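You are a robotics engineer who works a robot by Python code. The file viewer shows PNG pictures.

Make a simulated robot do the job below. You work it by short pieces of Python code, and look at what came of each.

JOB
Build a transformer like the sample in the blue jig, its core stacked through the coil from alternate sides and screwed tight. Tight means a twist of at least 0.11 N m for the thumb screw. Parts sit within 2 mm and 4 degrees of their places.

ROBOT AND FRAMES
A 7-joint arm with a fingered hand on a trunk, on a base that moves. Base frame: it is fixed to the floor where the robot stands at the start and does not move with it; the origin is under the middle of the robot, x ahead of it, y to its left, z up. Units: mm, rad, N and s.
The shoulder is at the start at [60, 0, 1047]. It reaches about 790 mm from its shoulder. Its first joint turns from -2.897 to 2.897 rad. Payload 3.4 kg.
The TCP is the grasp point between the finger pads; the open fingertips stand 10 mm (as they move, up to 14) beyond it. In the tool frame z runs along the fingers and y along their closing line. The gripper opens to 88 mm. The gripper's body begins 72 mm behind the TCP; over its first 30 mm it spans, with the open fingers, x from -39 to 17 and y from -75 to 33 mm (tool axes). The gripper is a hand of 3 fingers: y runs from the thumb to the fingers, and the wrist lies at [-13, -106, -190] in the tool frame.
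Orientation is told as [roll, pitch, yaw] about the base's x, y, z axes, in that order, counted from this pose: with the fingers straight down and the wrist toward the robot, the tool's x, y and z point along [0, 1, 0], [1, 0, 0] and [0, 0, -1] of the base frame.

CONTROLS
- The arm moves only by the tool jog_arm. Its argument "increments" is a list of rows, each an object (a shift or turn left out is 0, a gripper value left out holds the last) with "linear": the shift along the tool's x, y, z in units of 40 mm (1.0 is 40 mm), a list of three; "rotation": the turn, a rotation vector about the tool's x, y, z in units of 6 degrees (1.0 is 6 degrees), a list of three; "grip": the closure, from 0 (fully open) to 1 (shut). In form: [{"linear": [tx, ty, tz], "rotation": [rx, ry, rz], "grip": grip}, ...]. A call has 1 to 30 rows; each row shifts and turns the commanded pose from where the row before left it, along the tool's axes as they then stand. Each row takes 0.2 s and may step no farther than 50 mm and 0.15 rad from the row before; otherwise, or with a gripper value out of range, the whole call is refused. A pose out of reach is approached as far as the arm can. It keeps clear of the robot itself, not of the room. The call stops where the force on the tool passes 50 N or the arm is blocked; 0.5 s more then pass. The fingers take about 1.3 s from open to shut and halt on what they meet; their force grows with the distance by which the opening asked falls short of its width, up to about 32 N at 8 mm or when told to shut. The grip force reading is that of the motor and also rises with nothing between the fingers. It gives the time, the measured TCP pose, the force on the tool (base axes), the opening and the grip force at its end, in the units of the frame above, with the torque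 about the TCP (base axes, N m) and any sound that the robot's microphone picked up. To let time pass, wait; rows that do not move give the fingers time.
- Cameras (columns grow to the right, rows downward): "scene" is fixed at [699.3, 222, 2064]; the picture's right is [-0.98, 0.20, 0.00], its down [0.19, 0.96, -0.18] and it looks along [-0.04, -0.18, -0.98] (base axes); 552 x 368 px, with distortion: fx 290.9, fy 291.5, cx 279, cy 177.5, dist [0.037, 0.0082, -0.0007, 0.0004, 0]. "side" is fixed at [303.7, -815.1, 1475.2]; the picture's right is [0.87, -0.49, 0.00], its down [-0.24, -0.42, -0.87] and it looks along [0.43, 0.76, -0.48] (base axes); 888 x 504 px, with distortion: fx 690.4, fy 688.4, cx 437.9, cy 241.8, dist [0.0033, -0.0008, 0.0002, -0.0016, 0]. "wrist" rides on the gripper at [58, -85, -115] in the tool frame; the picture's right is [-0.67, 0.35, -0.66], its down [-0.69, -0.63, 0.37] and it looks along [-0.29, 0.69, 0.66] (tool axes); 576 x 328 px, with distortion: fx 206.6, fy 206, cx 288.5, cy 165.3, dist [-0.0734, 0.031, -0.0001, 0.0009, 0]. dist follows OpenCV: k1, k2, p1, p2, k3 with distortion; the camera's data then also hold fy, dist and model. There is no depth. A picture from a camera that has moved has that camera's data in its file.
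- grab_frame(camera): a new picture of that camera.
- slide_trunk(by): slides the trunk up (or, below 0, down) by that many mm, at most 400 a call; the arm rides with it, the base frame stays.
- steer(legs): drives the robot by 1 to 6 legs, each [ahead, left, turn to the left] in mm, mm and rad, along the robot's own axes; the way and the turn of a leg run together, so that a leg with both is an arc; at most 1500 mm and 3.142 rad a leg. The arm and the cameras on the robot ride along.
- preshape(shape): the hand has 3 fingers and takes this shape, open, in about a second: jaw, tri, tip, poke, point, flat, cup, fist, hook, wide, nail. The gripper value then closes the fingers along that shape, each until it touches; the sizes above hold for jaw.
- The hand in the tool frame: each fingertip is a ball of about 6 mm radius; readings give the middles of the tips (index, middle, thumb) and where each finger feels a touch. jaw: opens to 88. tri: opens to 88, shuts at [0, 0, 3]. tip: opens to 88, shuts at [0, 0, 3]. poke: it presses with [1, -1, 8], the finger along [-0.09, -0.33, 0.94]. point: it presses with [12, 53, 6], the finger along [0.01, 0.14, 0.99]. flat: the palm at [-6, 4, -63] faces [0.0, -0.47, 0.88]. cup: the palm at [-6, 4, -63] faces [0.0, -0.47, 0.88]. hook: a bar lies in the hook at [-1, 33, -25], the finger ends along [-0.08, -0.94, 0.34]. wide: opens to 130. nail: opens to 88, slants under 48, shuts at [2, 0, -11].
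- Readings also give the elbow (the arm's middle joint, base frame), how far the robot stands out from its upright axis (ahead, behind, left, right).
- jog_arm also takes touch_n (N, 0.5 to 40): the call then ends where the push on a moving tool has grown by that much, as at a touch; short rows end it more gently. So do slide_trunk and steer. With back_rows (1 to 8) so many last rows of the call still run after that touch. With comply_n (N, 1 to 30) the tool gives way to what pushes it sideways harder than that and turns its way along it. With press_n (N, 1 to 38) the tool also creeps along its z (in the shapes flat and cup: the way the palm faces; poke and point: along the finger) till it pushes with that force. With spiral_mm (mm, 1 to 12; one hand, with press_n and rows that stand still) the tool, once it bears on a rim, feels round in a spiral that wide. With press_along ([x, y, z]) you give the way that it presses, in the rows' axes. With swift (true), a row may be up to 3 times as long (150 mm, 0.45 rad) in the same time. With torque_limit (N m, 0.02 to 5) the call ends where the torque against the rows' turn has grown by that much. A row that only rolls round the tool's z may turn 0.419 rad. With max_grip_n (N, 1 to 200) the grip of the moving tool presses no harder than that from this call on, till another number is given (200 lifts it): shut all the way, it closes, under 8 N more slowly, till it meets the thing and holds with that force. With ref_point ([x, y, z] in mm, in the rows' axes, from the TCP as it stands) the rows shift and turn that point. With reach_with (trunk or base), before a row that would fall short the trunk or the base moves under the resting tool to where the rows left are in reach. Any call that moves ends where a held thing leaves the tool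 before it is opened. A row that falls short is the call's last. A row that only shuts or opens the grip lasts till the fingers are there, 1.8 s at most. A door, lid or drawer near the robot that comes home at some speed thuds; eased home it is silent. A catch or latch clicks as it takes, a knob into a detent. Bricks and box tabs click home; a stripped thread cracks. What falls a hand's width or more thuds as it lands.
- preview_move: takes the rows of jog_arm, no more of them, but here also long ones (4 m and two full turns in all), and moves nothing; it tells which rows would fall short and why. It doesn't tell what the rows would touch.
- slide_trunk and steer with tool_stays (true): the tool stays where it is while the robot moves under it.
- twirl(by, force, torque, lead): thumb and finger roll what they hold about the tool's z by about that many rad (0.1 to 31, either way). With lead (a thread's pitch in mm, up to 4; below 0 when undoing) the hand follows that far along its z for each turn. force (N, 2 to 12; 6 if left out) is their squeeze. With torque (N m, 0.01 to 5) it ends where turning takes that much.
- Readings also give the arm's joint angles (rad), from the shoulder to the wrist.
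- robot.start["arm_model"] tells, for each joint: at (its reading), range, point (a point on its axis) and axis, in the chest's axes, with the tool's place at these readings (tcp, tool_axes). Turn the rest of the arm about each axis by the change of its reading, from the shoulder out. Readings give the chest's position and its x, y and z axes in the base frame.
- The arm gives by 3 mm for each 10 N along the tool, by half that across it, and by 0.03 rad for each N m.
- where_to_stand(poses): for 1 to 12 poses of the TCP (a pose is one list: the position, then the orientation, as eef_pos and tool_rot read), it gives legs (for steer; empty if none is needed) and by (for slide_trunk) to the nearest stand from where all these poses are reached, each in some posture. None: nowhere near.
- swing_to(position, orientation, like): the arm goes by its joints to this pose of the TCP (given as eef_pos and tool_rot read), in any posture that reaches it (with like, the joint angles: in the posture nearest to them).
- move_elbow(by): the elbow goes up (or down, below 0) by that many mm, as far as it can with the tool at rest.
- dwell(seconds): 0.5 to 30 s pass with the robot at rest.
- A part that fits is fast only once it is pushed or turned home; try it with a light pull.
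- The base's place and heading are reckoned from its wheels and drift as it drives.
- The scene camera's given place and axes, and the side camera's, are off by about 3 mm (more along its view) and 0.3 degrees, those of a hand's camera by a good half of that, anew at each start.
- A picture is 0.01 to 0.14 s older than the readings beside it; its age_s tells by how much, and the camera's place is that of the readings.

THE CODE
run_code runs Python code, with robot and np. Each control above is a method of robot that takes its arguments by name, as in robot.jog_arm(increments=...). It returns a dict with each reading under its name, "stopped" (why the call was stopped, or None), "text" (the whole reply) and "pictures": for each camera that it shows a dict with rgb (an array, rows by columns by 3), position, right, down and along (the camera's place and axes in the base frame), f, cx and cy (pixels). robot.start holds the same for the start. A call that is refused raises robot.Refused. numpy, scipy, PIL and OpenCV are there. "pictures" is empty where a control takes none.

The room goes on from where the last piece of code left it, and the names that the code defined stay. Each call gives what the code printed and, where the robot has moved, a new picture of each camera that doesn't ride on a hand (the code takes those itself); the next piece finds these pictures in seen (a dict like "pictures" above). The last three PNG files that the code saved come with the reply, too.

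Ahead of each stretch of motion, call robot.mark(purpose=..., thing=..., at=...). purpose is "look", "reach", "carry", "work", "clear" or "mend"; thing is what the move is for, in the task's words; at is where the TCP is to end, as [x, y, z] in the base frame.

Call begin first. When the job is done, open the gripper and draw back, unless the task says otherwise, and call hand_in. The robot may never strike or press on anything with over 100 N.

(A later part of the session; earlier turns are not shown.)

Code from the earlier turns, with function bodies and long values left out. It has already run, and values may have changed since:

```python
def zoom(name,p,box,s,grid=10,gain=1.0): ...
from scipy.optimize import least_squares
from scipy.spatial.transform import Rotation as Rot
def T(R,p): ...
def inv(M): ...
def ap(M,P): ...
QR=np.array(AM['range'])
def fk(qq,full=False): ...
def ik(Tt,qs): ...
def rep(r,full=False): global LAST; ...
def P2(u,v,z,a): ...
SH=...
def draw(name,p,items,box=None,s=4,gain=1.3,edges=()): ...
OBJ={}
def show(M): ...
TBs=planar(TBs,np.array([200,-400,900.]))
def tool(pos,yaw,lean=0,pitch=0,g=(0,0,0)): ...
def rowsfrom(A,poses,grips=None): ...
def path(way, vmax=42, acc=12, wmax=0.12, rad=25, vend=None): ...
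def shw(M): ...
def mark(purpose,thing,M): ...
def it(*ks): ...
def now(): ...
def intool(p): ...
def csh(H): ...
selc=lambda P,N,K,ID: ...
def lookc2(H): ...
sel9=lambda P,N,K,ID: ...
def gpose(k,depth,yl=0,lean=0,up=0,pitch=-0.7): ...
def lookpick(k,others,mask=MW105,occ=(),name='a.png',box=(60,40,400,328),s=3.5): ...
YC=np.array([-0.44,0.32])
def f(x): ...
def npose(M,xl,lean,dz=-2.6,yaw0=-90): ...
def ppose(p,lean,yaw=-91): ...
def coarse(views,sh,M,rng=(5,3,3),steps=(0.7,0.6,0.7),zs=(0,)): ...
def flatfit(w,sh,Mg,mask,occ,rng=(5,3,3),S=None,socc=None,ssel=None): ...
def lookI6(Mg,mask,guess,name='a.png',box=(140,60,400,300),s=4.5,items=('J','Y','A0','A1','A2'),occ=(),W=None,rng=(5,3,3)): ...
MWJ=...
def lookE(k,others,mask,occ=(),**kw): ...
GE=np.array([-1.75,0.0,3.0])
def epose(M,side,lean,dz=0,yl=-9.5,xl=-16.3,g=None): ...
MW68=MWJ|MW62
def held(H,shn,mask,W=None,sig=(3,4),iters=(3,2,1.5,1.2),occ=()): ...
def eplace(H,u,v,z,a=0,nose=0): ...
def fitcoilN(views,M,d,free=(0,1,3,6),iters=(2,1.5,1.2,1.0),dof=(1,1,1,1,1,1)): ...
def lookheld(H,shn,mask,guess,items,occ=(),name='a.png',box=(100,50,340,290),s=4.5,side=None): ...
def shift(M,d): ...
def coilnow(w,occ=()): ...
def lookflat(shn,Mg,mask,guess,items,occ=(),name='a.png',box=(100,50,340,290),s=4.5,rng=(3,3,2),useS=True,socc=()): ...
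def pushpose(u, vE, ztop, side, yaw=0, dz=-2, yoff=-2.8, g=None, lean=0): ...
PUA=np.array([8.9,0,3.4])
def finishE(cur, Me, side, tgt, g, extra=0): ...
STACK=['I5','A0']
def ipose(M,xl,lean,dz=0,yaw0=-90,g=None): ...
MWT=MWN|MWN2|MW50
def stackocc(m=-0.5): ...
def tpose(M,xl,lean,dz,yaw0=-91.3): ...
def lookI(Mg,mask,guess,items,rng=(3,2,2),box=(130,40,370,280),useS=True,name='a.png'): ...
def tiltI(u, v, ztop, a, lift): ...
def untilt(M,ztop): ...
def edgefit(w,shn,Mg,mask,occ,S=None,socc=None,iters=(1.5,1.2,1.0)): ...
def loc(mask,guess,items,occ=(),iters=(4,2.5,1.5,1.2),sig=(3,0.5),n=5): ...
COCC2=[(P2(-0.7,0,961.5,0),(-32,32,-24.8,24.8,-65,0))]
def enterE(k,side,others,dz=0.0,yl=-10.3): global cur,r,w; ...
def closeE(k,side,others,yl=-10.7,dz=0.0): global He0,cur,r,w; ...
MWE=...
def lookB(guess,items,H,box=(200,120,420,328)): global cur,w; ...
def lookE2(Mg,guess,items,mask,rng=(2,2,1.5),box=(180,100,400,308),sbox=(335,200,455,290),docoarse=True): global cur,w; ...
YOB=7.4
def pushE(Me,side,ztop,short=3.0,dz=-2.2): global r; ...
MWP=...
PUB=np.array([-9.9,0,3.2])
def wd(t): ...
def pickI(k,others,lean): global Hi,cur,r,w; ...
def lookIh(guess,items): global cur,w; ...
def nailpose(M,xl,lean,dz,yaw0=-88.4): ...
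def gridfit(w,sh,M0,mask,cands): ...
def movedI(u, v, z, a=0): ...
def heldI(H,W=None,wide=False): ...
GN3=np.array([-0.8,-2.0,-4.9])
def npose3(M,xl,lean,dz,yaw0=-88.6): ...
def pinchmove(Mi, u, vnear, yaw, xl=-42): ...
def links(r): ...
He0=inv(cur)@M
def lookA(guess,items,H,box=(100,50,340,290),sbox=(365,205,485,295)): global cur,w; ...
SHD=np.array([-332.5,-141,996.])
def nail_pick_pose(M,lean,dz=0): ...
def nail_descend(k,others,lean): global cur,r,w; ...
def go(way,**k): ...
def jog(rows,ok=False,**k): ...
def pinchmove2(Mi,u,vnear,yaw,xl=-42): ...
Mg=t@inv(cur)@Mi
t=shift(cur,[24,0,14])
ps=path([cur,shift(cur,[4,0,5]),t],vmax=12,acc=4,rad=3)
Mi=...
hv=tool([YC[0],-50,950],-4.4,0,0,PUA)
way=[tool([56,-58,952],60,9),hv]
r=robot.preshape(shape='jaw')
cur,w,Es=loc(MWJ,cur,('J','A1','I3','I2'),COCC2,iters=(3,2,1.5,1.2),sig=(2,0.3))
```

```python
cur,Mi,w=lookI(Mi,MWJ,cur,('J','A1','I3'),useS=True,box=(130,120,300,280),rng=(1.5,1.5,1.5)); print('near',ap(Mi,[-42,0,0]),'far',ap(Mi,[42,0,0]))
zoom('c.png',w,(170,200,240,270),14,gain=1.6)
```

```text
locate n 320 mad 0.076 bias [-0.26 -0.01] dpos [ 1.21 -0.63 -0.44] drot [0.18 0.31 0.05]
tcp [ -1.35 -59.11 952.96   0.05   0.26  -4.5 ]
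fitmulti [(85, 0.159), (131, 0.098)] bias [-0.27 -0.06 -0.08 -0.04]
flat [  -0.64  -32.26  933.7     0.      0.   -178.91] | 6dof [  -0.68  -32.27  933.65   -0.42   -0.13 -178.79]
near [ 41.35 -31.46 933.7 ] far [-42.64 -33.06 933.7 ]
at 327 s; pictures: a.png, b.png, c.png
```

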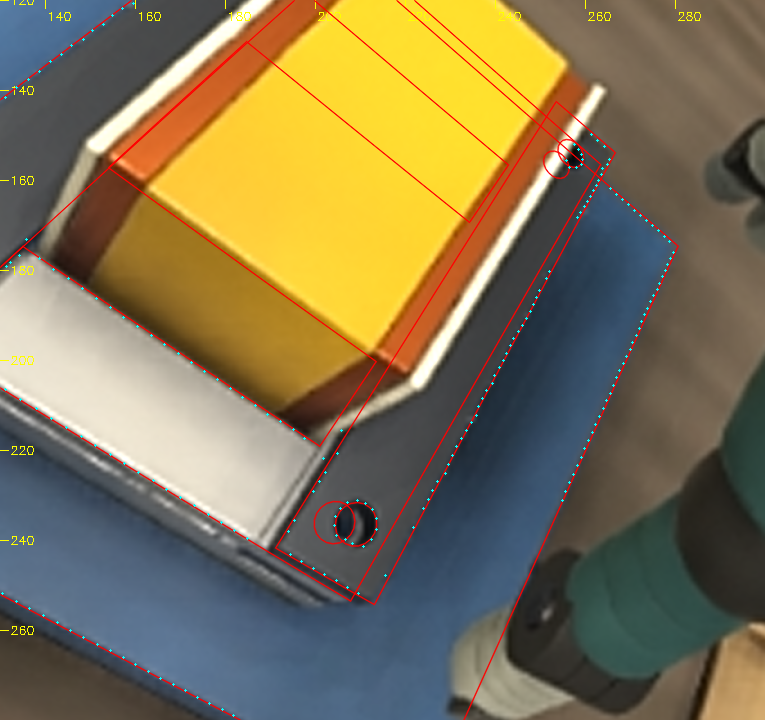

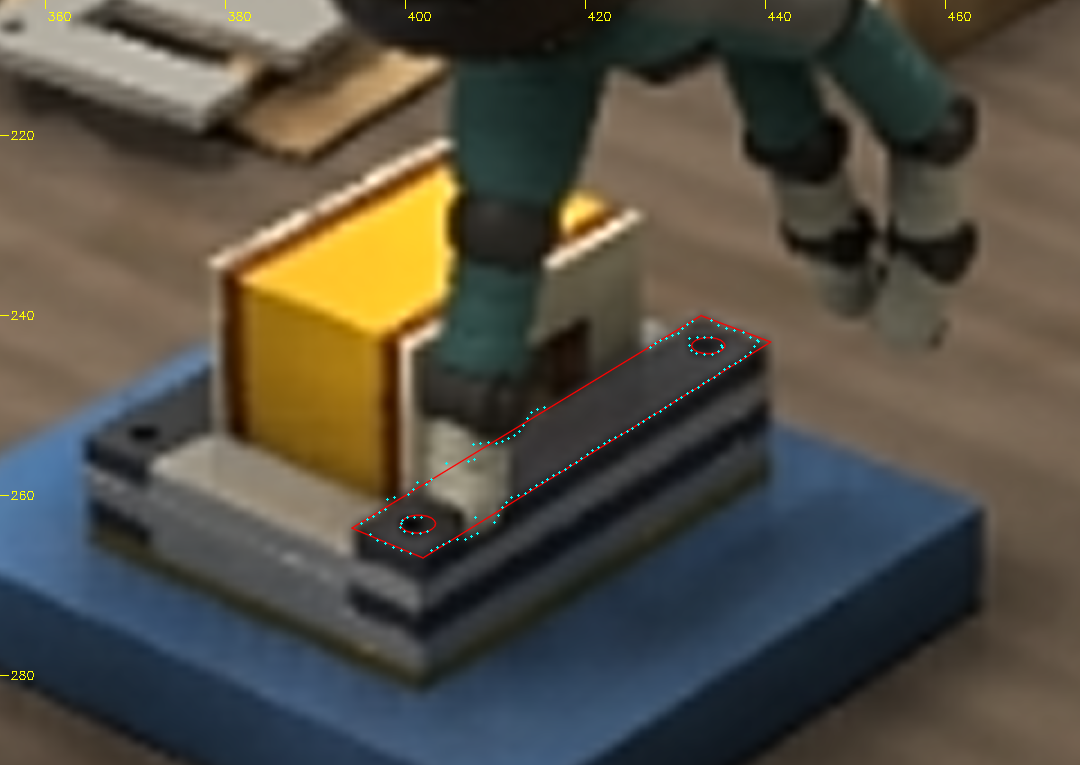

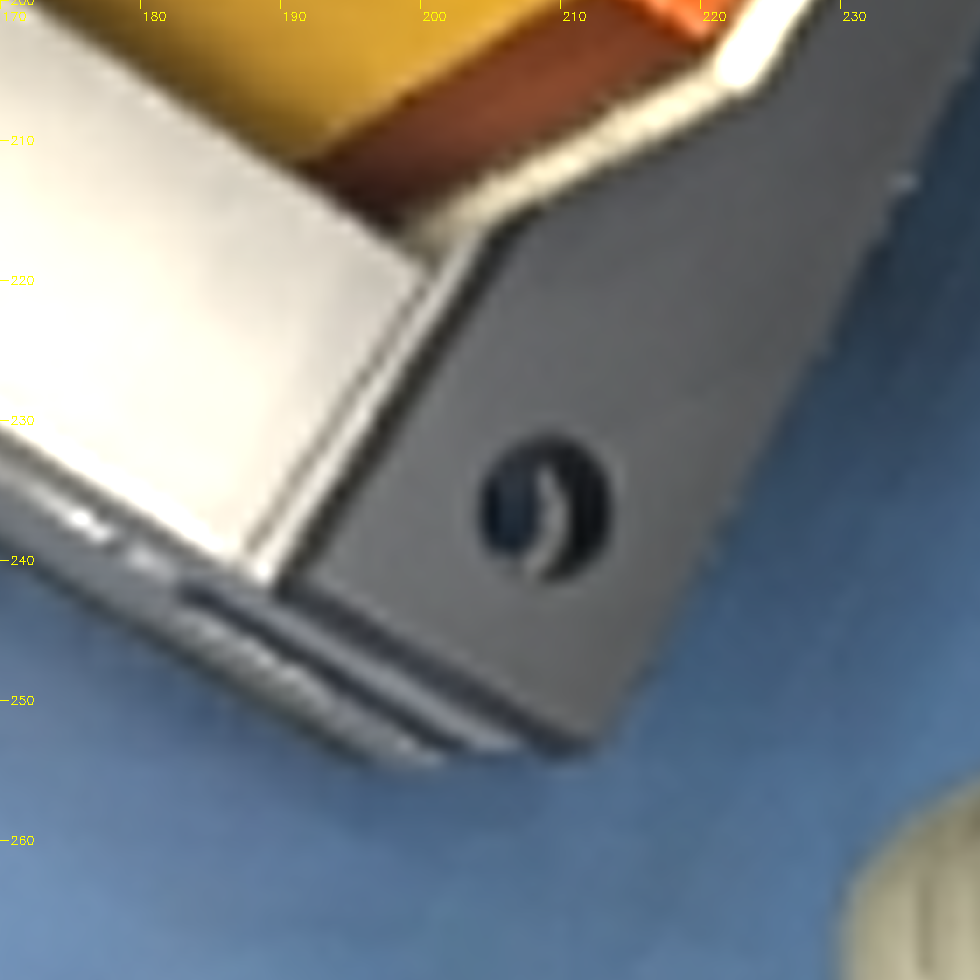

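```python
OBJ['I2']=('I',Mi)
b2=tool([YC[0],-45,931.6],-4.4,0,0,PUA); b3=tool([YC[0],-41.8,931.6],-4.4,0,0,PUA)
ps=path([cur,shift(b2,[0,-1,6]),b2,b3],vmax=10,acc=4,rad=3,vend=1.5)
r=jog(rowsfrom(cur,ps,[1-50/88]*len(ps))+[{},{}])
cur,Mi,w=lookI(Mi,MWP,b3,('J','A1','I3'),useS=True,box=(150,120,320,280),rng=(1.5,1.5,1.5)); print('near',ap(Mi,[-42,0,0]),'far',ap(Mi,[42,0,0]),'tips',ap(cur,np.array(r['fingertips'])),ap(cur,PUA))
```

```text
t 328.3 pos [741.1, 7.8, 933.8] rot [0.001, -0.001, 0.298] F [-0.2, 0.3, 0.0] M [-0.02, 0.0, 0.0] w 49.4 gf 0.0 stop None
   mean force [-0.06, 0.3, -0.08]
   joints allow a turn about the tool's z of [3.142, -4.014]
locate n 310 mad 0.096 bias [-0.27 -0.01] dpos [ 0.4  -0.33  0.58] drot [ 0.08  0.24 -0.12]
tcp [ -1.33 -51.02 935.16   0.06   0.24  -4.52]
fitmulti [(62, 0.084), (106, 0.138)] bias [-0.32 -0.13  0.01  0.01]
flat [  -0.64  -32.23  933.7    -0.      0.   -178.88] | 6dof [  -0.63  -32.23  933.65    0.28   -0.07 -178.89]
near [ 41.35 -31.41 933.7 ] far [-42.63 -33.05 933.7 ] tips [[ 29.87 -48.16 931.93]
 [ 28.59 -61.9  932.12]
 [-32.37 -48.86 933.09]] [ -0.65 -42.14 931.77]
at 328 s; pictures: scene, side, a.png, b.png
```

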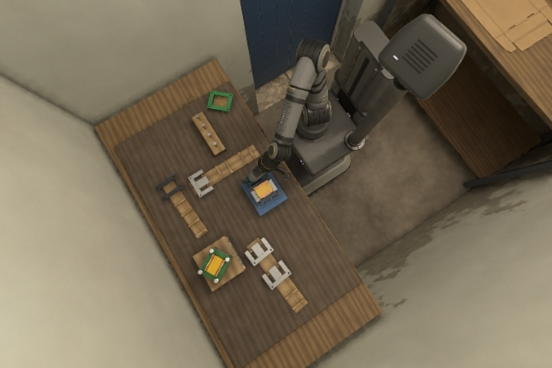

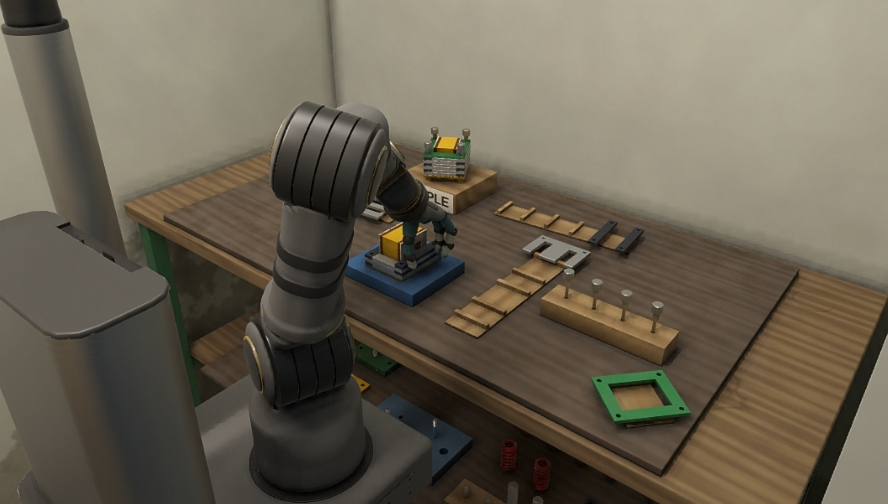

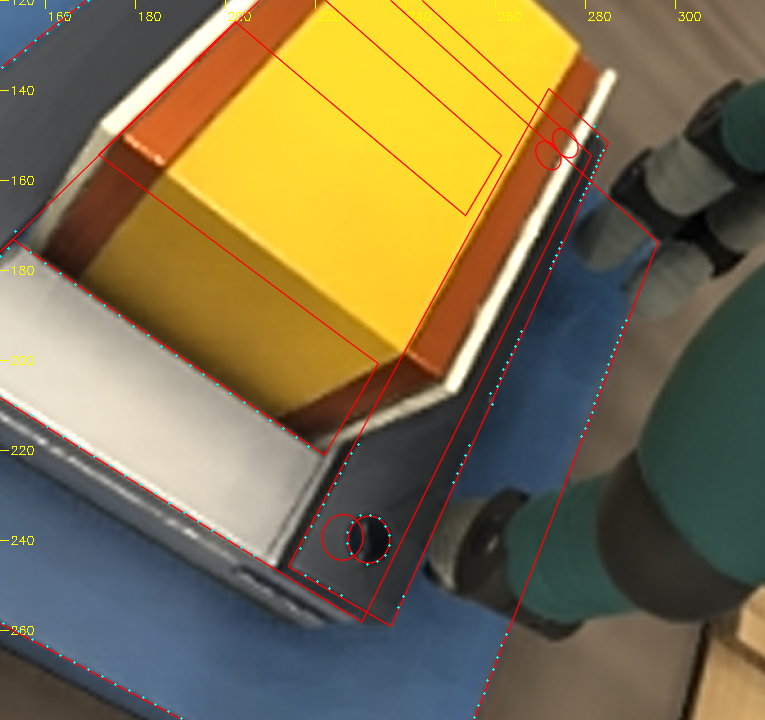

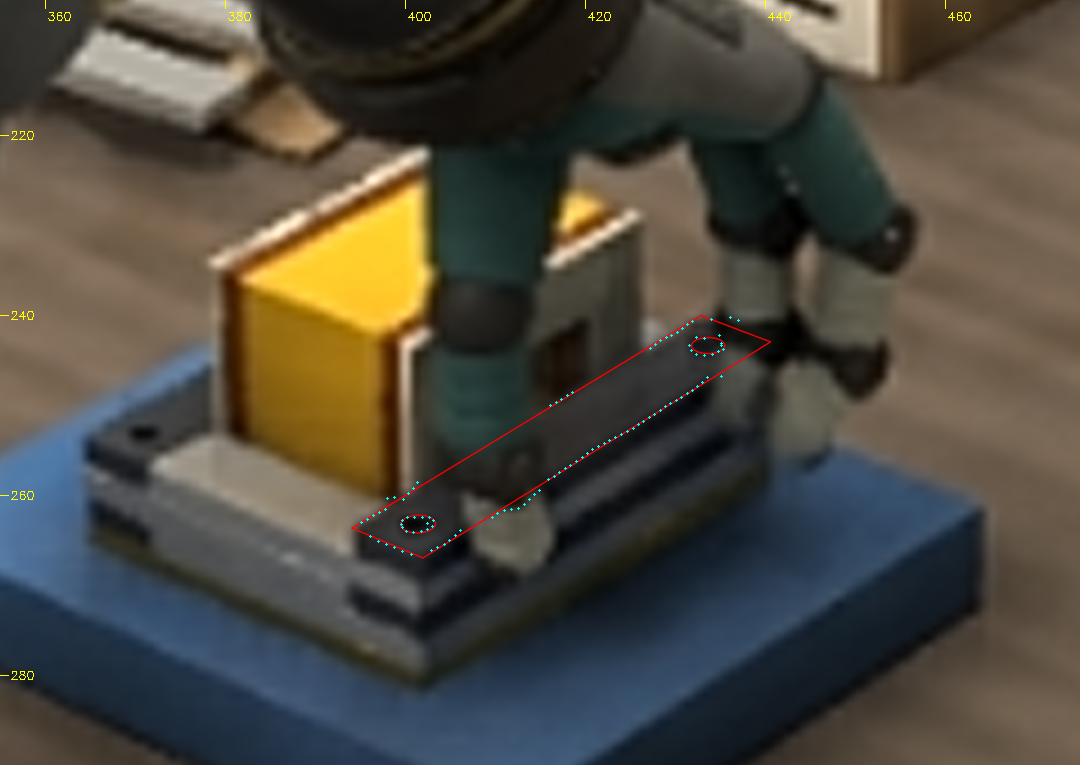

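```python
t=shift(cur,[0,2.9,0]); r=go([t],start=cur,vmax=1.5,acc=1,extra=[{},{}])
cur,Mi,w=lookI(Mi@P2(0,-0.4,0,-0.7),MWP,t,('J','A1','I3'),useS=True,box=(150,120,320,280),rng=(1.5,1.5,1.5)); print('near',ap(Mi,[-42,0,0]),'far',ap(Mi,[42,0,0]),'tips',ap(cur,np.array(r['fingertips'])),ap(cur,PUA))
```

```text
t 329.4 pos [738.5, 12.4, 934.6] rot [0.001, -0.003, 0.297] F [-0.5, -0.6, 0.0] M [0.01, -0.01, -0.03] w 49.4 gf 0.1 stop None
   mean force [-0.04, -0.12, -0.39]
   touch [None, None, [5.8, -32.1, 1.2]]
   joints allow a turn about the tool's z of [3.142, -4.014]
  now [ -2.25 -49.19 934.56  -0.06   0.13  -4.57] err [-0.92 -1.08 -0.6 ] q [ 1.83  0.44  2.34  2.4  -1.06  0.73  1.26] tips [[5.3, 30.9, 3.1], [-8.5, 30.7, 2.9], [-0.3, -31.1, 2.2]]
locate n 311 mad 0.086 bias [-0.23 -0.08] dpos [-0.11 -0.82  0.08] drot [-0.   -0.01 -0.01]
tcp [ -1.44 -48.96 935.25   0.06   0.23  -4.53]
fitmulti [(64, 0.079), (97, 0.127)] bias [-0.37 -0.13 -0.06  0.16]
flat [  -0.68  -31.72  933.7     0.      0.   -179.94] | 6dof [  -0.64  -31.72  933.62    0.54    0.08 -179.89]
near [ 41.32 -31.67 933.7 ] far [-42.68 -31.76 933.7 ] tips [[ 29.77 -46.12 932.03]
 [ 28.48 -59.86 932.22]
 [-32.47 -46.8  933.18]] [ -0.75 -40.09 931.86]
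at 329 s; pictures: scene, side, a.png, b.png
```

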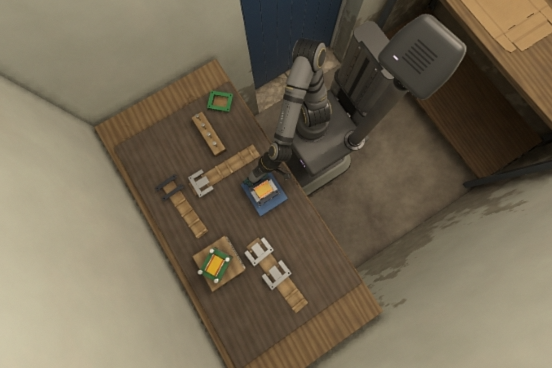

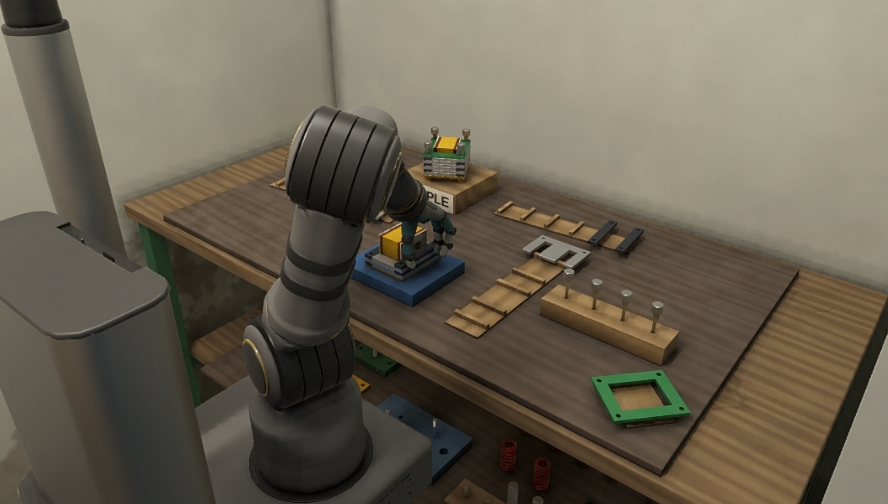

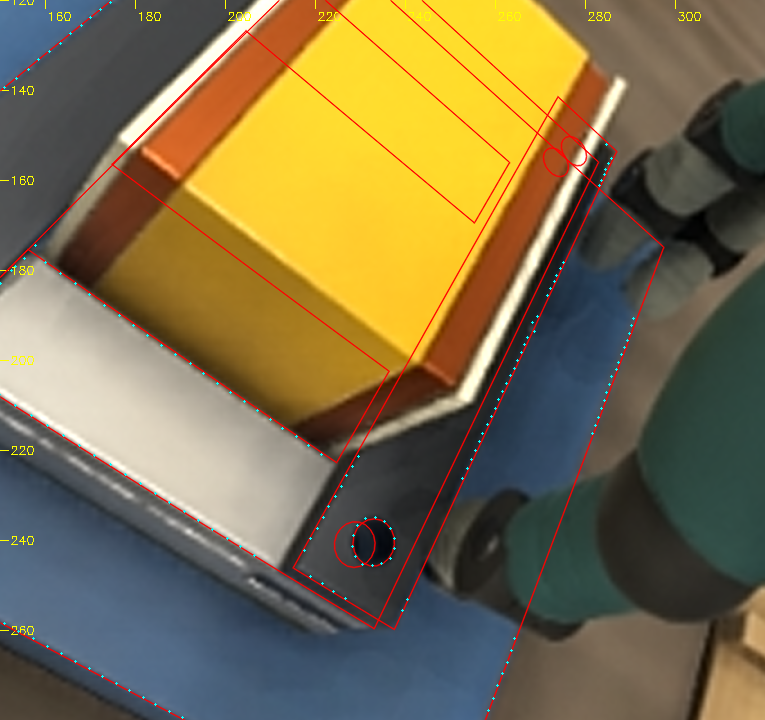

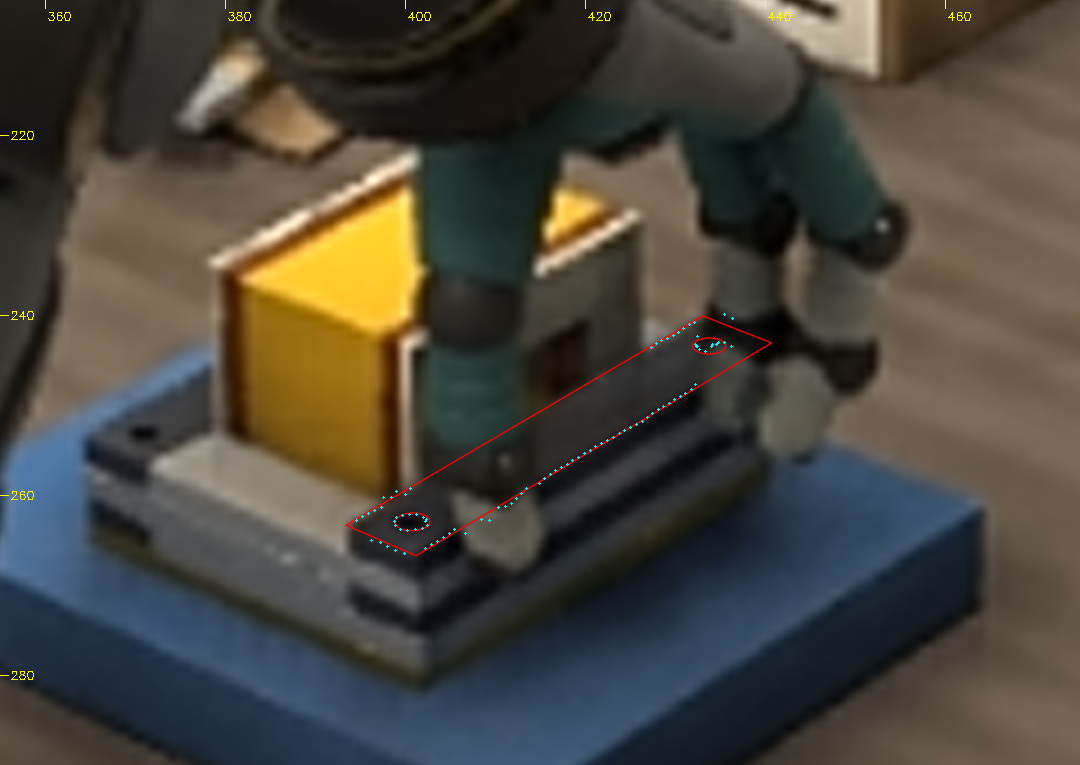

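```python
OBJ['I2']=('I',Mi); STACK.append('I2')
def wd2(t,dz): return np.linalg.norm(ap(t,[-13,-106,-190])-SHD-[0,0,dz])
P={'B1':epose(OBJ['B1'][1],-1,8,0,yl=-10.3,xl=-16.4),'B1h':epose(OBJ['B1'][1],-1,8,24,yl=-10.3,xl=-16.4),'A2':epose(OBJ['A2'][1],1,8,0,yl=-10.3,xl=-16.4),'A2h':epose(OBJ['A2'][1],1,8,24,yl=-10.3,xl=-16.4),
'I1':nail_pick_pose(OBJ['I1'][1],24),'I0':nail_pick_pose(OBJ['I0'][1],24),'Ains':epose(P2(0,-52,945,0),1,8),'Bins':epose(P2(0,27,938,180),-1,8),'pushA':tool([0,-70,938],-4.4,0,0,PUA),'Iset':nail_pick_pose(P2(-40,33,940,0),24),'Islide':npose3(P2(-40,33,940,0),-42,13,-1)}
for k,t in P.items(): print(k,[round(wd2(t,dz)) for dz in (0,30,50,80)])
```

```text
B1 [566, 562, 560, 558]
B1h [571, 565, 562, 559]
A2 [597, 593, 591, 590]
A2h [601, 596, 593, 591]
I1 [553, 551, 550, 550]
I0 [556, 553, 552, 552]
Ains [254, 239, 231, 221]
Bins [314, 303, 297, 290]
pushA [269, 255, 248, 239]
Iset [359, 352, 348, 344]
Islide [359, 350, 345, 341]
at 329 s; pictures: none, as the robot has not moved
```

```python
print([ (j['range']) for j in robot.start['arm_model']['joints']] if 'joints' in robot.start['arm_model'] else robot.start['arm_model'])
print(LAST['stands out'],GE,PUB,YOB)
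def prev(way,start=None,**k):
    A=cur if start is None else start
    ps=path([A]+way,vmax=60,acc=60,wmax=0.25); rows=rowsfrom(A,ps); 
    return len(rows),robot.preview_move(increments=rows[:30])['text']
tB=epose(P2(0,-52,945,0),-1,8); print(shw(tB),wd(tB))
print(prev([tool([0,-70,990],0),tool([0,-70,990],90),tool([0,-70,970],170),tB]))
```

```text
{'at': [0.22305, -0.28606, -0.56653, 1.78704, 0.32742, 1.15, -0.87301], 'range': [[-2.86234, 2.86234], [-1.46608, 2.05949], [-2.56563, 2.56563], [0.03491, 2.56563], [-2.86234, 2.86234], [-2.00713, 2.00713], [-3.00197, 3.00197]], 'point': [[60.3, -0.1, -154.5], [60.4, -0.1, -0.9], [38.9, 4.7, 74.0], [11.8, -8.0, 257.0], [78.5, -80.6, 293.5], [229.4, -228.3, 299.1], [271.5, -228.3, 243.1]], 'axis': [[-0.0004, 0.0001, -1.0], [0.2212, 0.9752, 0.0], [-0.2748, 0.0623, 0.9595], [0.6888, 0.709, 0.1513], [0.7142, -0.6995, 0.0264], [0.6122, 0.6424, 0.461], [0.6015, 0.0001, -0.7989]], 'slides': [False, False, False, False, False, False, False], 'tcp': [335.2, -215.6, 109.2], 'tool_axes': [[0.0, 1.0, 0.0002], [1.0, 0.0, -0.0004], [-0.0004, 0.0002, -1.0]]}
[449.0, 270.0, 281.0, 281.0] [-1.75  0.    3.  ] [-9.9  0.   3.2] 7.4
[ 16.3  -63.65 944.73  -8.     0.   180.  ] 479.7344542726571
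(15, 'every row is in reach\nfingertips at the last pose, as now bent (base frame): [[735.0, -11.0, 940.0], [730.0, 2.0, 942.0], [791.0, 17.0, 941.0]]')
at 329 s; pictures: scene, side
```

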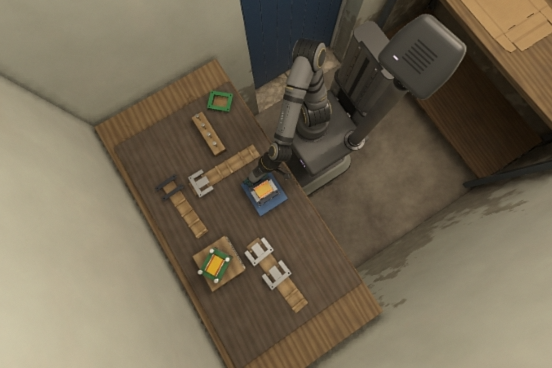

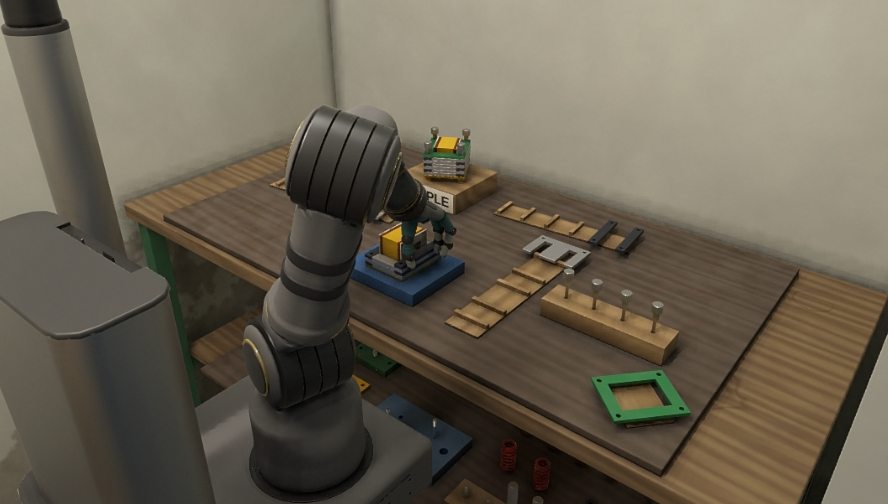

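```python
Cch=inv(TBs)@T(np.array(LAST['chest axes']).T,LAST['chest position'])
def trace(way,q,dz=0,start=None):
    C=shift(Cch,[0,0,dz]); A=cur if start is None else start
    for t in path([A]+way,vmax=40,acc=40,wmax=0.15):
        q,e=ik(inv(C)@t,q)
    Tt,Pp=fk(q,True); return q,e,ap(C,Pp)
q=np.array(LAST['joint angles'])
for dz in (0,50,100):
    qq,e,Pp=trace([tool([0,-70,990],0),tool([0,-70,990],90),tool([0,-70,970],170),tB],q,dz); print(dz,qq,e); print(Pp[3:])
for k in ('A2',):
    for side,ln,xl in ((1,8,-16.4),(1,4,-16.4),(1,0,-16.4),(1,0,16.4),(-1,8,-16.4),(-1,4,-16.4)):
        t=epose(OBJ[k][1],side,ln,0,yl=-10.3,xl=xl); print(side,ln,xl,shw(t),[round(wd2(t,dz)) for dz in (0,50,95)])
```

```text
0 [ 0.68  1.18  1.6   1.42 -0.61  2.01 -2.27] 9.529767188518282e-05
[[-122.18 -268.24 1095.52]
 [ -29.47 -223.35 1116.56]
 [ 122.25  -77.47 1134.52]
 [  80.1   -69.72 1079.09]]
50 [ 0.69  1.42  1.69  1.5  -0.82  2.01 -2.19] 9.901602589537019e-05
[[-111.31 -280.44 1090.75]
 [ -19.91 -231.47 1108.15]
 [ 122.25  -77.47 1134.52]
 [  80.1   -69.72 1079.09]]
100 [ 0.7   1.56  1.67  1.54 -0.96  1.98 -2.19] 8.521018349754007e-05
[[-109.59 -284.61 1102.84]
 [ -18.06 -233.93 1113.13]
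 [ 122.24  -77.47 1134.52]
 [  80.09  -69.73 1079.09]]
1 8 -16.4 [ 198.45 -185.54  901.19    8.      0.     89.86] [597, 591, 590]
1 4 -16.4 [ 198.23 -185.54  901.09    4.      0.     89.86] [584, 578, 577]
1 0 -16.4 [ 198.02 -185.54  900.98    0.      0.     89.86] [572, 566, 564]
1 0 16.4 [ 198.1  -152.74  900.98    0.      0.     89.86] [564, 558, 556]
-1 8 -16.4 [ 202.   -152.75  900.71   -8.      0.    -90.14] [564, 558, 556]
-1 4 -16.4 [ 201.8  -152.75  900.85   -4.      0.    -90.14] [551, 545, 543]
at 329 s; pictures: none, as the robot has not moved
```

```python
def ikq(Tt,qs,j,val):
    def f(qq):
        M=fk(qq); return np.r_[M[:3,3]-Tt[:3,3],200*Rot.from_matrix(M[:3,:3]@Tt[:3,:3].T).as_rotvec(),300*(qq[j]-val),0.01*(qq-qs)]
    s=least_squares(f,np.clip(qs,QR[:,0]+1e-3,QR[:,1]-1e-3),bounds=(QR[:,0],QR[:,1])); return s.x,np.linalg.norm(s.fun[:7])
for nm,tt in (('v-52',tB),('v-26',shift(tB,[0,26,0]))):
  for dz in (0,60,120):
    C=shift(Cch,[0,0,dz]); qq=np.array([0.68,1.18,1.6,1.42,-0.61,2.0,-2.27])
    for q3 in (2.2,1.9,1.6,1.3,1.0,0.5):
        qq2,e=ikq(inv(C)@tt,qq,2,q3); Pp=ap(C,fk(qq2,True)[1]); print(nm,dz,qq2.round(2),round(e,1),'elbow',Pp[3].round(0))
```

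```text
v-52 0 [ 0.77  1.65  2.08  1.71 -0.94  2.01 -1.88] 68.5 elbow [-122. -303.  994.]
v-52 0 [ 0.75  1.42  1.86  1.57 -0.8   2.01 -2.06] 27.7 elbow [-122. -294. 1046.]
v-52 0 [ 0.68  1.18  1.6   1.42 -0.61  2.01 -2.27] 0.0 elbow [-122. -268. 1096.]
v-52 0 [ 0.64  0.91  1.3   1.42 -0.38  1.89 -2.49] 0.0 elbow [-142. -243. 1149.]
v-52 0 [ 0.52  0.71  1.    1.42 -0.19  1.84 -2.67] 0.0 elbow [-157. -210. 1181.]
v-52 0 [ 0.22  0.54  0.5   1.42  0.04  1.83 -2.89] 0.0 elbow [-171. -162. 1204.]
v-52 60 [ 0.76  1.82  2.06  1.75 -1.11  2.01 -1.91] 75.2 elbow [-124. -298. 1007.]
v-52 60 [ 0.75  1.62  1.86  1.63 -0.98  2.01 -2.05] 26.7 elbow [-117. -296. 1054.]
v-52 60 [ 0.7   1.35  1.6   1.51 -0.77  1.94 -2.25] 0.0 elbow [-114. -280. 1114.]
v-52 60 [ 0.66  1.05  1.3   1.51 -0.51  1.79 -2.47] 0.0 elbow [-129. -258. 1179.]
v-52 60 [ 0.54  0.82  1.    1.51 -0.28  1.71 -2.66] 0.0 elbow [-141. -222. 1220.]
v-52 60 [ 0.22  0.63  0.5   1.51 -0.01  1.67 -2.9 ] 0.0 elbow [-154. -166. 1249.]
v-52 120 [ 0.74  2.    2.03  1.72 -1.3   2.01 -1.98] 85.0 elbow [-130. -285. 1023.]
v-52 120 [ 0.74  1.81  1.84  1.65 -1.17  2.01 -2.08] 30.8 elbow [-121. -292. 1064.]
v-52 120 [ 0.7   1.54  1.6   1.54 -0.96  1.92 -2.23] 0.0 elbow [-110. -286. 1124.]
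v-52 120 [ 0.66  1.22  1.3   1.54 -0.67  1.72 -2.43] 0.0 elbow [-116. -270. 1198.]
v-52 120 [ 0.54  0.97  1.    1.54 -0.4   1.6  -2.63] 0.0 elbow [-123. -234. 1248.]
v-52 120 [ 0.22  0.75  0.5   1.54 -0.06  1.53 -2.9 ] 0.0 elbow [-134. -172. 1287.]
v-26 0 [ 0.68  1.66  2.1   1.67 -0.96  2.01 -1.83] 63.5 elbow [-109. -284.  989.]
v-26 0 [ 0.66  1.44  1.87  1.53 -0.81  2.01 -2.01] 23.8 elbow [-108. -275. 1042.]
v-26 0 [ 0.61  1.19  1.6   1.4  -0.61  1.99 -2.22] 0.0 elbow [-113. -253. 1094.]
v-26 0 [ 0.57  0.93  1.3   1.4  -0.37  1.88 -2.44] 0.0 elbow [-133. -231. 1146.]
v-26 0 [ 0.45  0.73  1.    1.4  -0.17  1.83 -2.62] 0.0 elbow [-149. -200. 1178.]
v-26 0 [ 0.15  0.56  0.5   1.4   0.06  1.82 -2.83] 0.0 elbow [-166. -152. 1201.]
v-26 60 [ 0.67  1.84  2.07  1.71 -1.13  2.01 -1.87] 69.2 elbow [-112. -279. 1003.]
v-26 60 [ 0.66  1.63  1.87  1.59 -0.99  2.01 -2.01] 21.9 elbow [-105. -277. 1051.]
v-26 60 [ 0.63  1.36  1.6   1.48 -0.76  1.92 -2.2 ] 0.0 elbow [-105. -265. 1113.]
v-26 60 [ 0.59  1.06  1.3   1.48 -0.49  1.77 -2.42] 0.0 elbow [-120. -245. 1176.]
v-26 60 [ 0.47  0.84  1.    1.48 -0.26  1.7  -2.61] 0.0 elbow [-134. -211. 1216.]
v-26 60 [ 0.16  0.65  0.5   1.48  0.02  1.67 -2.85] 0.0 elbow [-150. -156. 1246.]
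v-26 120 [ 0.65  2.01  2.05  1.68 -1.32  2.01 -1.95] 77.7 elbow [-120. -266. 1019.]
v-26 120 [ 0.66  1.82  1.85  1.61 -1.18  2.01 -2.04] 24.8 elbow [-109. -273. 1062.]
v-26 120 [ 0.63  1.55  1.6   1.52 -0.95  1.9  -2.19] 0.0 elbow [-101. -270. 1124.]
v-26 120 [ 0.6   1.23  1.3   1.52 -0.65  1.7  -2.39] 0.0 elbow [-107. -255. 1195.]
v-26 120 [ 0.47  0.98  1.    1.52 -0.39  1.59 -2.59] 0.0 elbow [-116. -221. 1245.]
v-26 120 [ 0.16  0.76  0.5   1.52 -0.04  1.53 -2.86] 0.0 elbow [-130. -160. 1284.]
at 329 s; pictures: none, as the robot has not moved
```

```python
hv=epose(OBJ['A2'][1],-1,8,24,yl=-10.3,xl=-16.4)
mark('clear','I plate',shift(cur,[0,-6,64]))
t=shift(cur,[0,-6,4]); r=jog(rowsfrom(cur,path([cur,t],vmax=5,acc=3)),ok=True)
if r['stopped']:
    print(r['text']); t=now()
r=robot.slide_trunk(by=60); rep(r); SHD=SHD+[0,0,60]; print(r['chest position'],r['trunk travel left (down, up)'])
cur=now(); print(shw(cur),shw(t))
mark('reach','E plate',epose(OBJ['A2'][1],-1,8,0,yl=-10.3,xl=-16.4))
way=[shift(hv,[-25,8,22]),hv]
ps=path([cur]+way,vmax=36,acc=9,vend=5); rows=rowsfrom(cur,ps,[1-68/88]*len(ps))+[{}]
pv=robot.preview_move(increments=rows)['text']; print(len(rows),pv)
if pv.startswith('every'):
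    r=jog(rows); print(r['joint angles'])
    w,cur=lookE('A2',(),MW68,box=(120,60,420,328),s=3.8)
```

```text
t 330.7 pos [743.3, 6.5, 939.1] rot [0.001, -0.003, 0.297] F [-0.9, -0.7, 0.2] M [-0.01, 0.01, -0.01] w 49.4 gf 0.0 stop None
   joints allow a turn about the tool's z of [3.142, -4.014]
t 332.1 pos [742.4, 7.3, 999.2] rot [0.001, -0.003, 0.297] F [0.5, -0.1, -0.1] M [-0.02, -0.02, 0.02] w 49.4 gf 0.1 stop None
[410.2, -220.7, 1057.1] [-529.0, 61.0]
[ -0.56 -54.62 999.    -0.09   0.05  -4.49] [ -1.44 -54.96 939.25   0.06   0.23  -4.53]
20 every row is in reach
fingertips at the last pose, as now bent (base frame): [[983.0, -37.0, 922.0], [970.0, -42.0, 924.0], [956.0, 19.0, 923.0]]
t 336.5 pos [967.5, -10.8, 925.1] rot [-0.133, -0.001, -1.195] F [0.6, 0.5, 0.3] M [0.0, 0.0, 0.02] w 68.0 gf 0.1 stop None
   joints allow a turn about the tool's z of [0.0, -1.396]
[2.637, -1.246, 2.135, 0.714, 0.281, 1.553, 1.478]
locate n 173 mad 0.123 bias [-0.   -0.02] dpos [-1.   -1.33  1.55] drot [ 0.09  0.3  -0.24]
fit n 222 mad 0.115 bias [-0.   -0.02] sd [   0.04    0.04 1000.    570.    570.      0.07]
A2 moved [-0.01 -0.    0.    0.    0.    0.01] tcp [ 200.63 -152.78  927.32   -8.04    0.33  -90.4 ]
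at 337 s; pictures: scene, side, a.png
```

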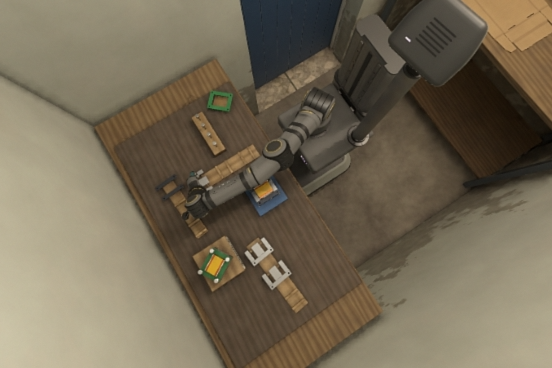

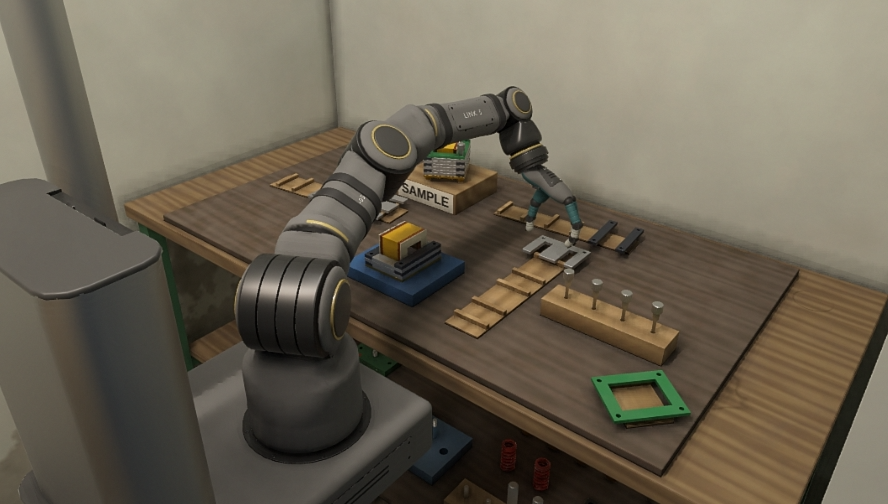

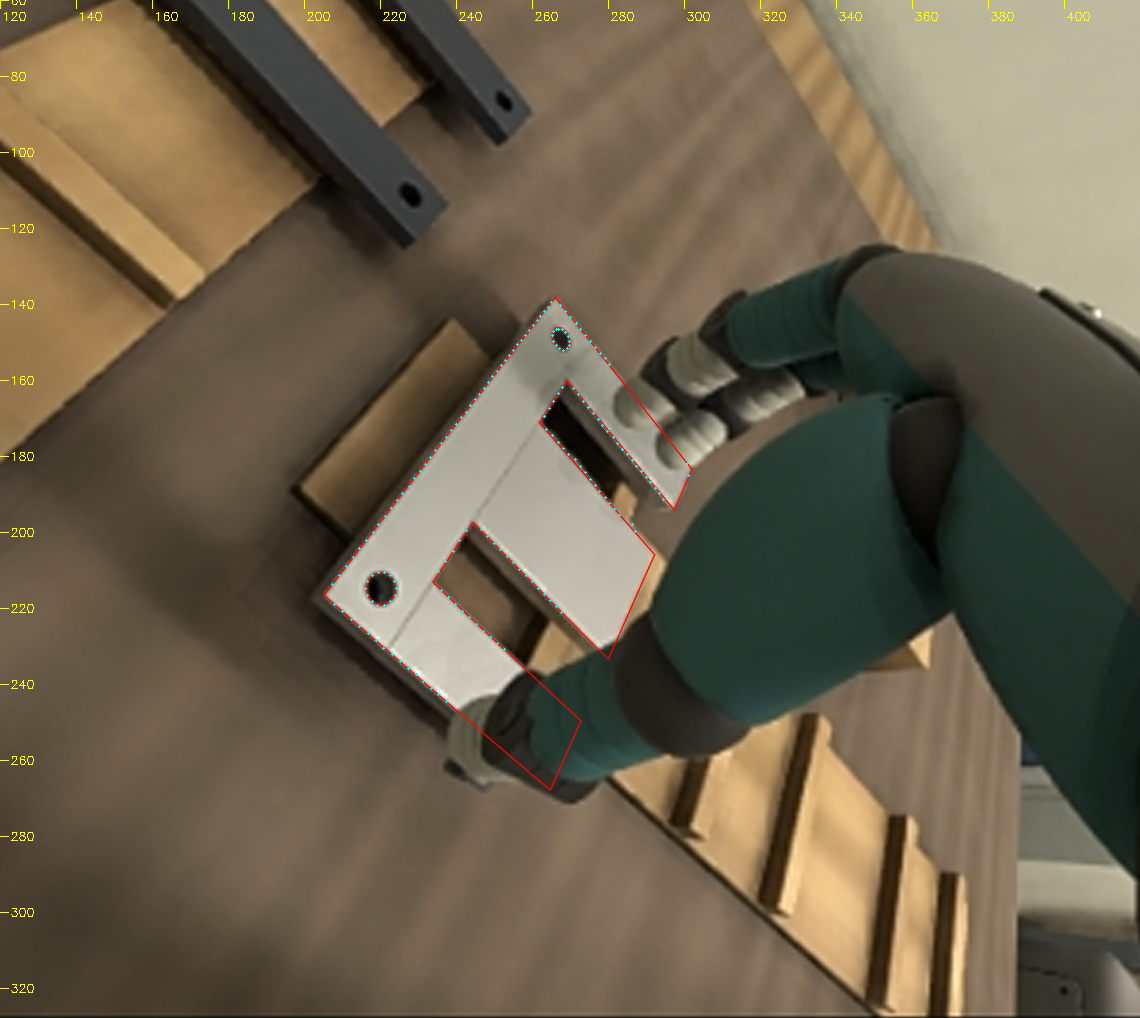

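```python
w,cur=lookE('A2',('I1','I0'),MW68,box=(120,60,420,328),s=3.8)
gp=enterE('A2',-1,('I1','I0'))
```

```text
locate n 421 mad 0.13 bias [-0.03  0.13] dpos [-1.26  0.74 -0.53] drot [-0.07 -0.03  0.6 ]
fit n 220 mad 0.123 bias [-0.02 -0.01] sd [   0.04    0.04 1000.    570.    570.      0.07]
A2 moved [-0.05 -0.09  0.    0.    0.    0.49] tcp [ 200.3  -152.92  926.86   -7.71    0.18  -89.8 ]
t 339.3 pos [969.0, -9.8, 899.2] rot [-0.133, -0.001, -1.195] F [-0.4, -0.1, -0.5] M [0.02, 0.02, 0.0] w 68.6 gf 0.2 stop None
   joints allow a turn about the tool's z of [0.0, -1.396]
locate n 299 mad 0.085 bias [-0.06  0.1 ] dpos [ 0.16  0.33 -0.04] drot [ 0.14 -0.03 -0.25]
fit n 144 mad 0.057 bias [-0.1  -0.01] sd [   0.05    0.04 1000.    570.    570.      0.07]
A2 moved [ 0.02 -0.03  0.    0.    0.    0.06] tcp [ 202.18 -151.44  901.25   -7.77    0.25  -89.83]
tips [[-22.68 -17.12  -4.57]
 [-22.63  -2.83  -2.01]
 [ 59.33 -12.82  -2.87]] centre [ 17.64 -10.55  -2.46]
at 339 s; pictures: scene, side, a.png
```

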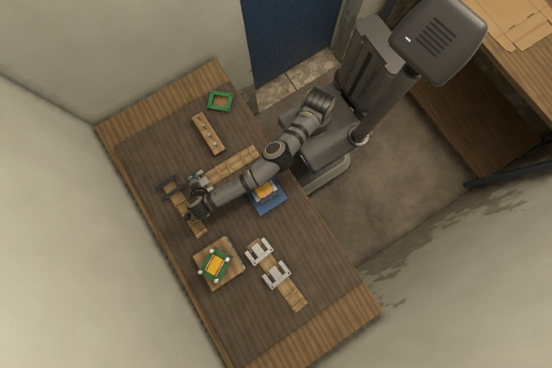

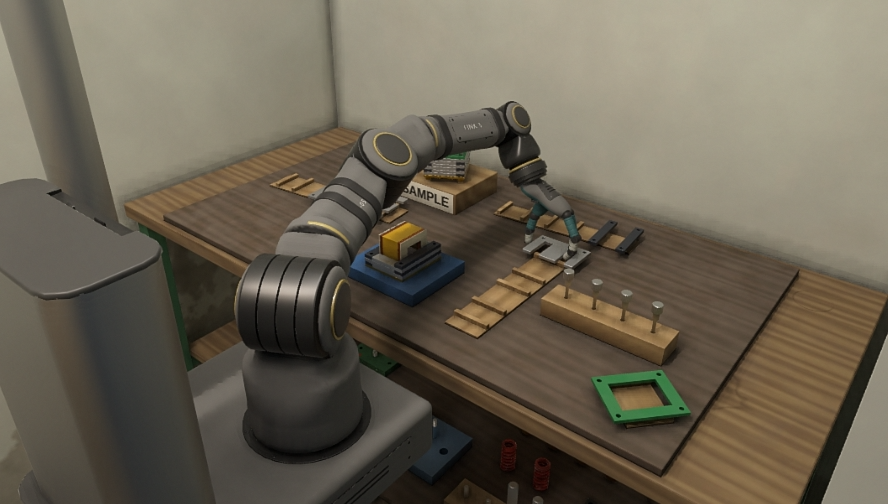

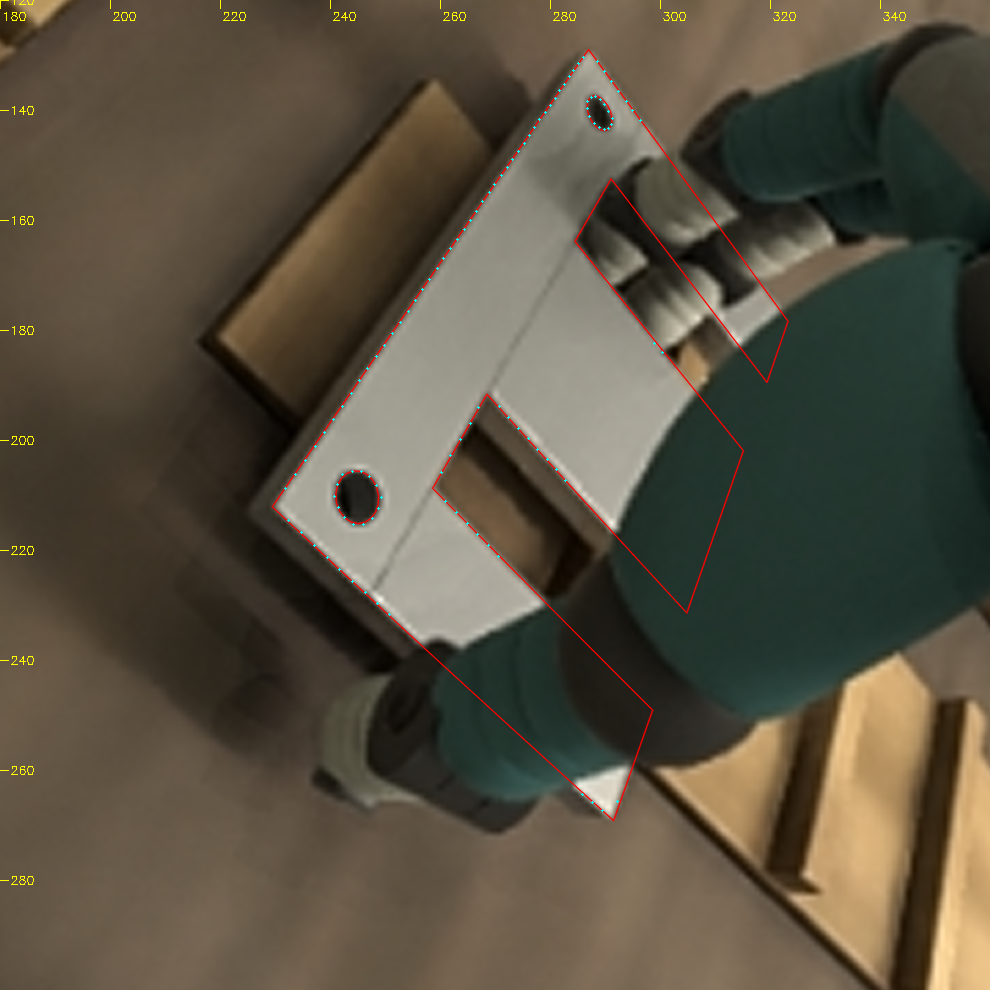

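```python
closeE('A2',-1,('I1','I0'))
print(show(He0))
```

```text
corr [ 0.17 -1.21 -0.55]
t 340.9 pos [969.3, -10.4, 899.5] rot [-0.139, -0.009, -1.19] F [-0.9, -0.3, 0.2] M [0.03, 0.04, -0.02] w 59.7 gf 13.6 stop None
   mean force [-0.47, -0.34, -0.1]
   touch [[5.0, 31.8, 3.2], [-8.2, 32.0, 3.0], [-0.1, -32.6, 2.3]]
   joints allow a turn about the tool's z of [0.0, -1.396]
locate n 308 mad 0.099 bias [-0.06  0.12] dpos [-0.12  0.05 -0.03] drot [-0.18  0.04  0.23]
moved [ 0.01 -0.02  0.    0.    0.    0.04]
centre [ 15.8  -10.84  -2.71] touch [array([-15.98, -17.6 ,  -3.76]), array([-16.22,  -4.56,  -1.71]), array([ 48.41, -12.46,  -2.35])]
[-12.91  15.77   1.89 171.96   0.2  -89.84]
at 341 s; pictures: scene, side
```

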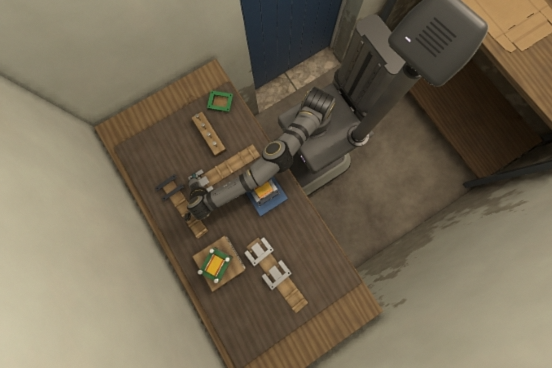

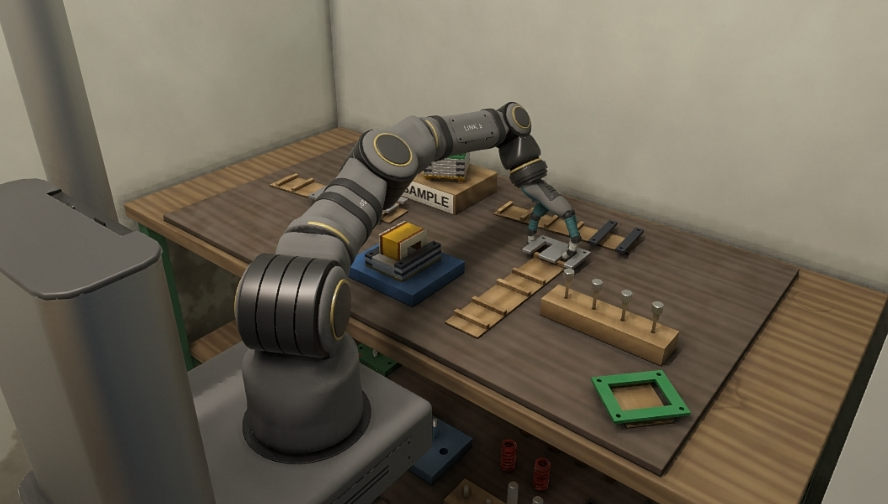

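```python
mark('carry','E plate',eplace(He0,-0.45,27.2,937.4,180))
t=shift(cur,[-3,0,23]); r=go([t],start=cur,vmax=10,acc=3,extra=[{}]); cur=t
He,E,W=held(He0,'E',MWE); print(show(cur@He))
draw('a.png',intool(W),[(SH['E'],He)],(200,110,360,290),5.5,edges=[E])
way=[eplace(He,*p) for p in [(135,-40,937,120,0.8),(95,70,941,160,0.8),(20,80,941,178,0.8),(-0.45,56,939,180,0.8)]]
ps=path([cur]+way,vmax=30,acc=6,vend=3.5); rows=rowsfrom(cur,ps)+[{}]
print(len(rows),robot.preview_move(increments=rows)['text'],[round(wd(x)) for x in way])
```

```text
t 342.7 pos [966.9, -11.5, 922.5] rot [-0.139, -0.007, -1.188] F [-0.5, 0.2, -1.4] M [0.02, 0.03, 0.02] w 58.7 gf 13.8 stop None
   touch [[5.1, 32.0, 2.1], [-8.6, 32.0, 3.3], [-0.1, -32.3, 2.3]]
   joints allow a turn about the tool's z of [0.0, -1.396]
  now [ 199.49 -152.64  923.19   -7.99   -0.23  -89.29] err [-0.02  0.57 -0.8 ] q [ 2.63 -1.25  2.12  0.73  0.29  1.54  1.47] tips [[5.0, 34.8, 3.1], [-8.6, 34.9, 3.8], [0.2, -35.8, 2.6]]
fit n 151 mad 0.081 bias [-0.03 -0.  ] sd [0.22 0.16 0.22 0.21 0.16 0.09]
in hand [-0.01 -0.07 -0.62 -1.11  0.21  0.25]
[ 186.72 -169.15  923.35   -1.11    0.21   90.71]
22 every row is in reach
fingertips at the last pose, as now bent (base frame): [[716.0, 134.0, 933.0], [721.0, 121.0, 936.0], [652.0, 104.0, 935.0]] [494, 437, 355, 320]
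at 343 s; pictures: scene, side, a.png
```

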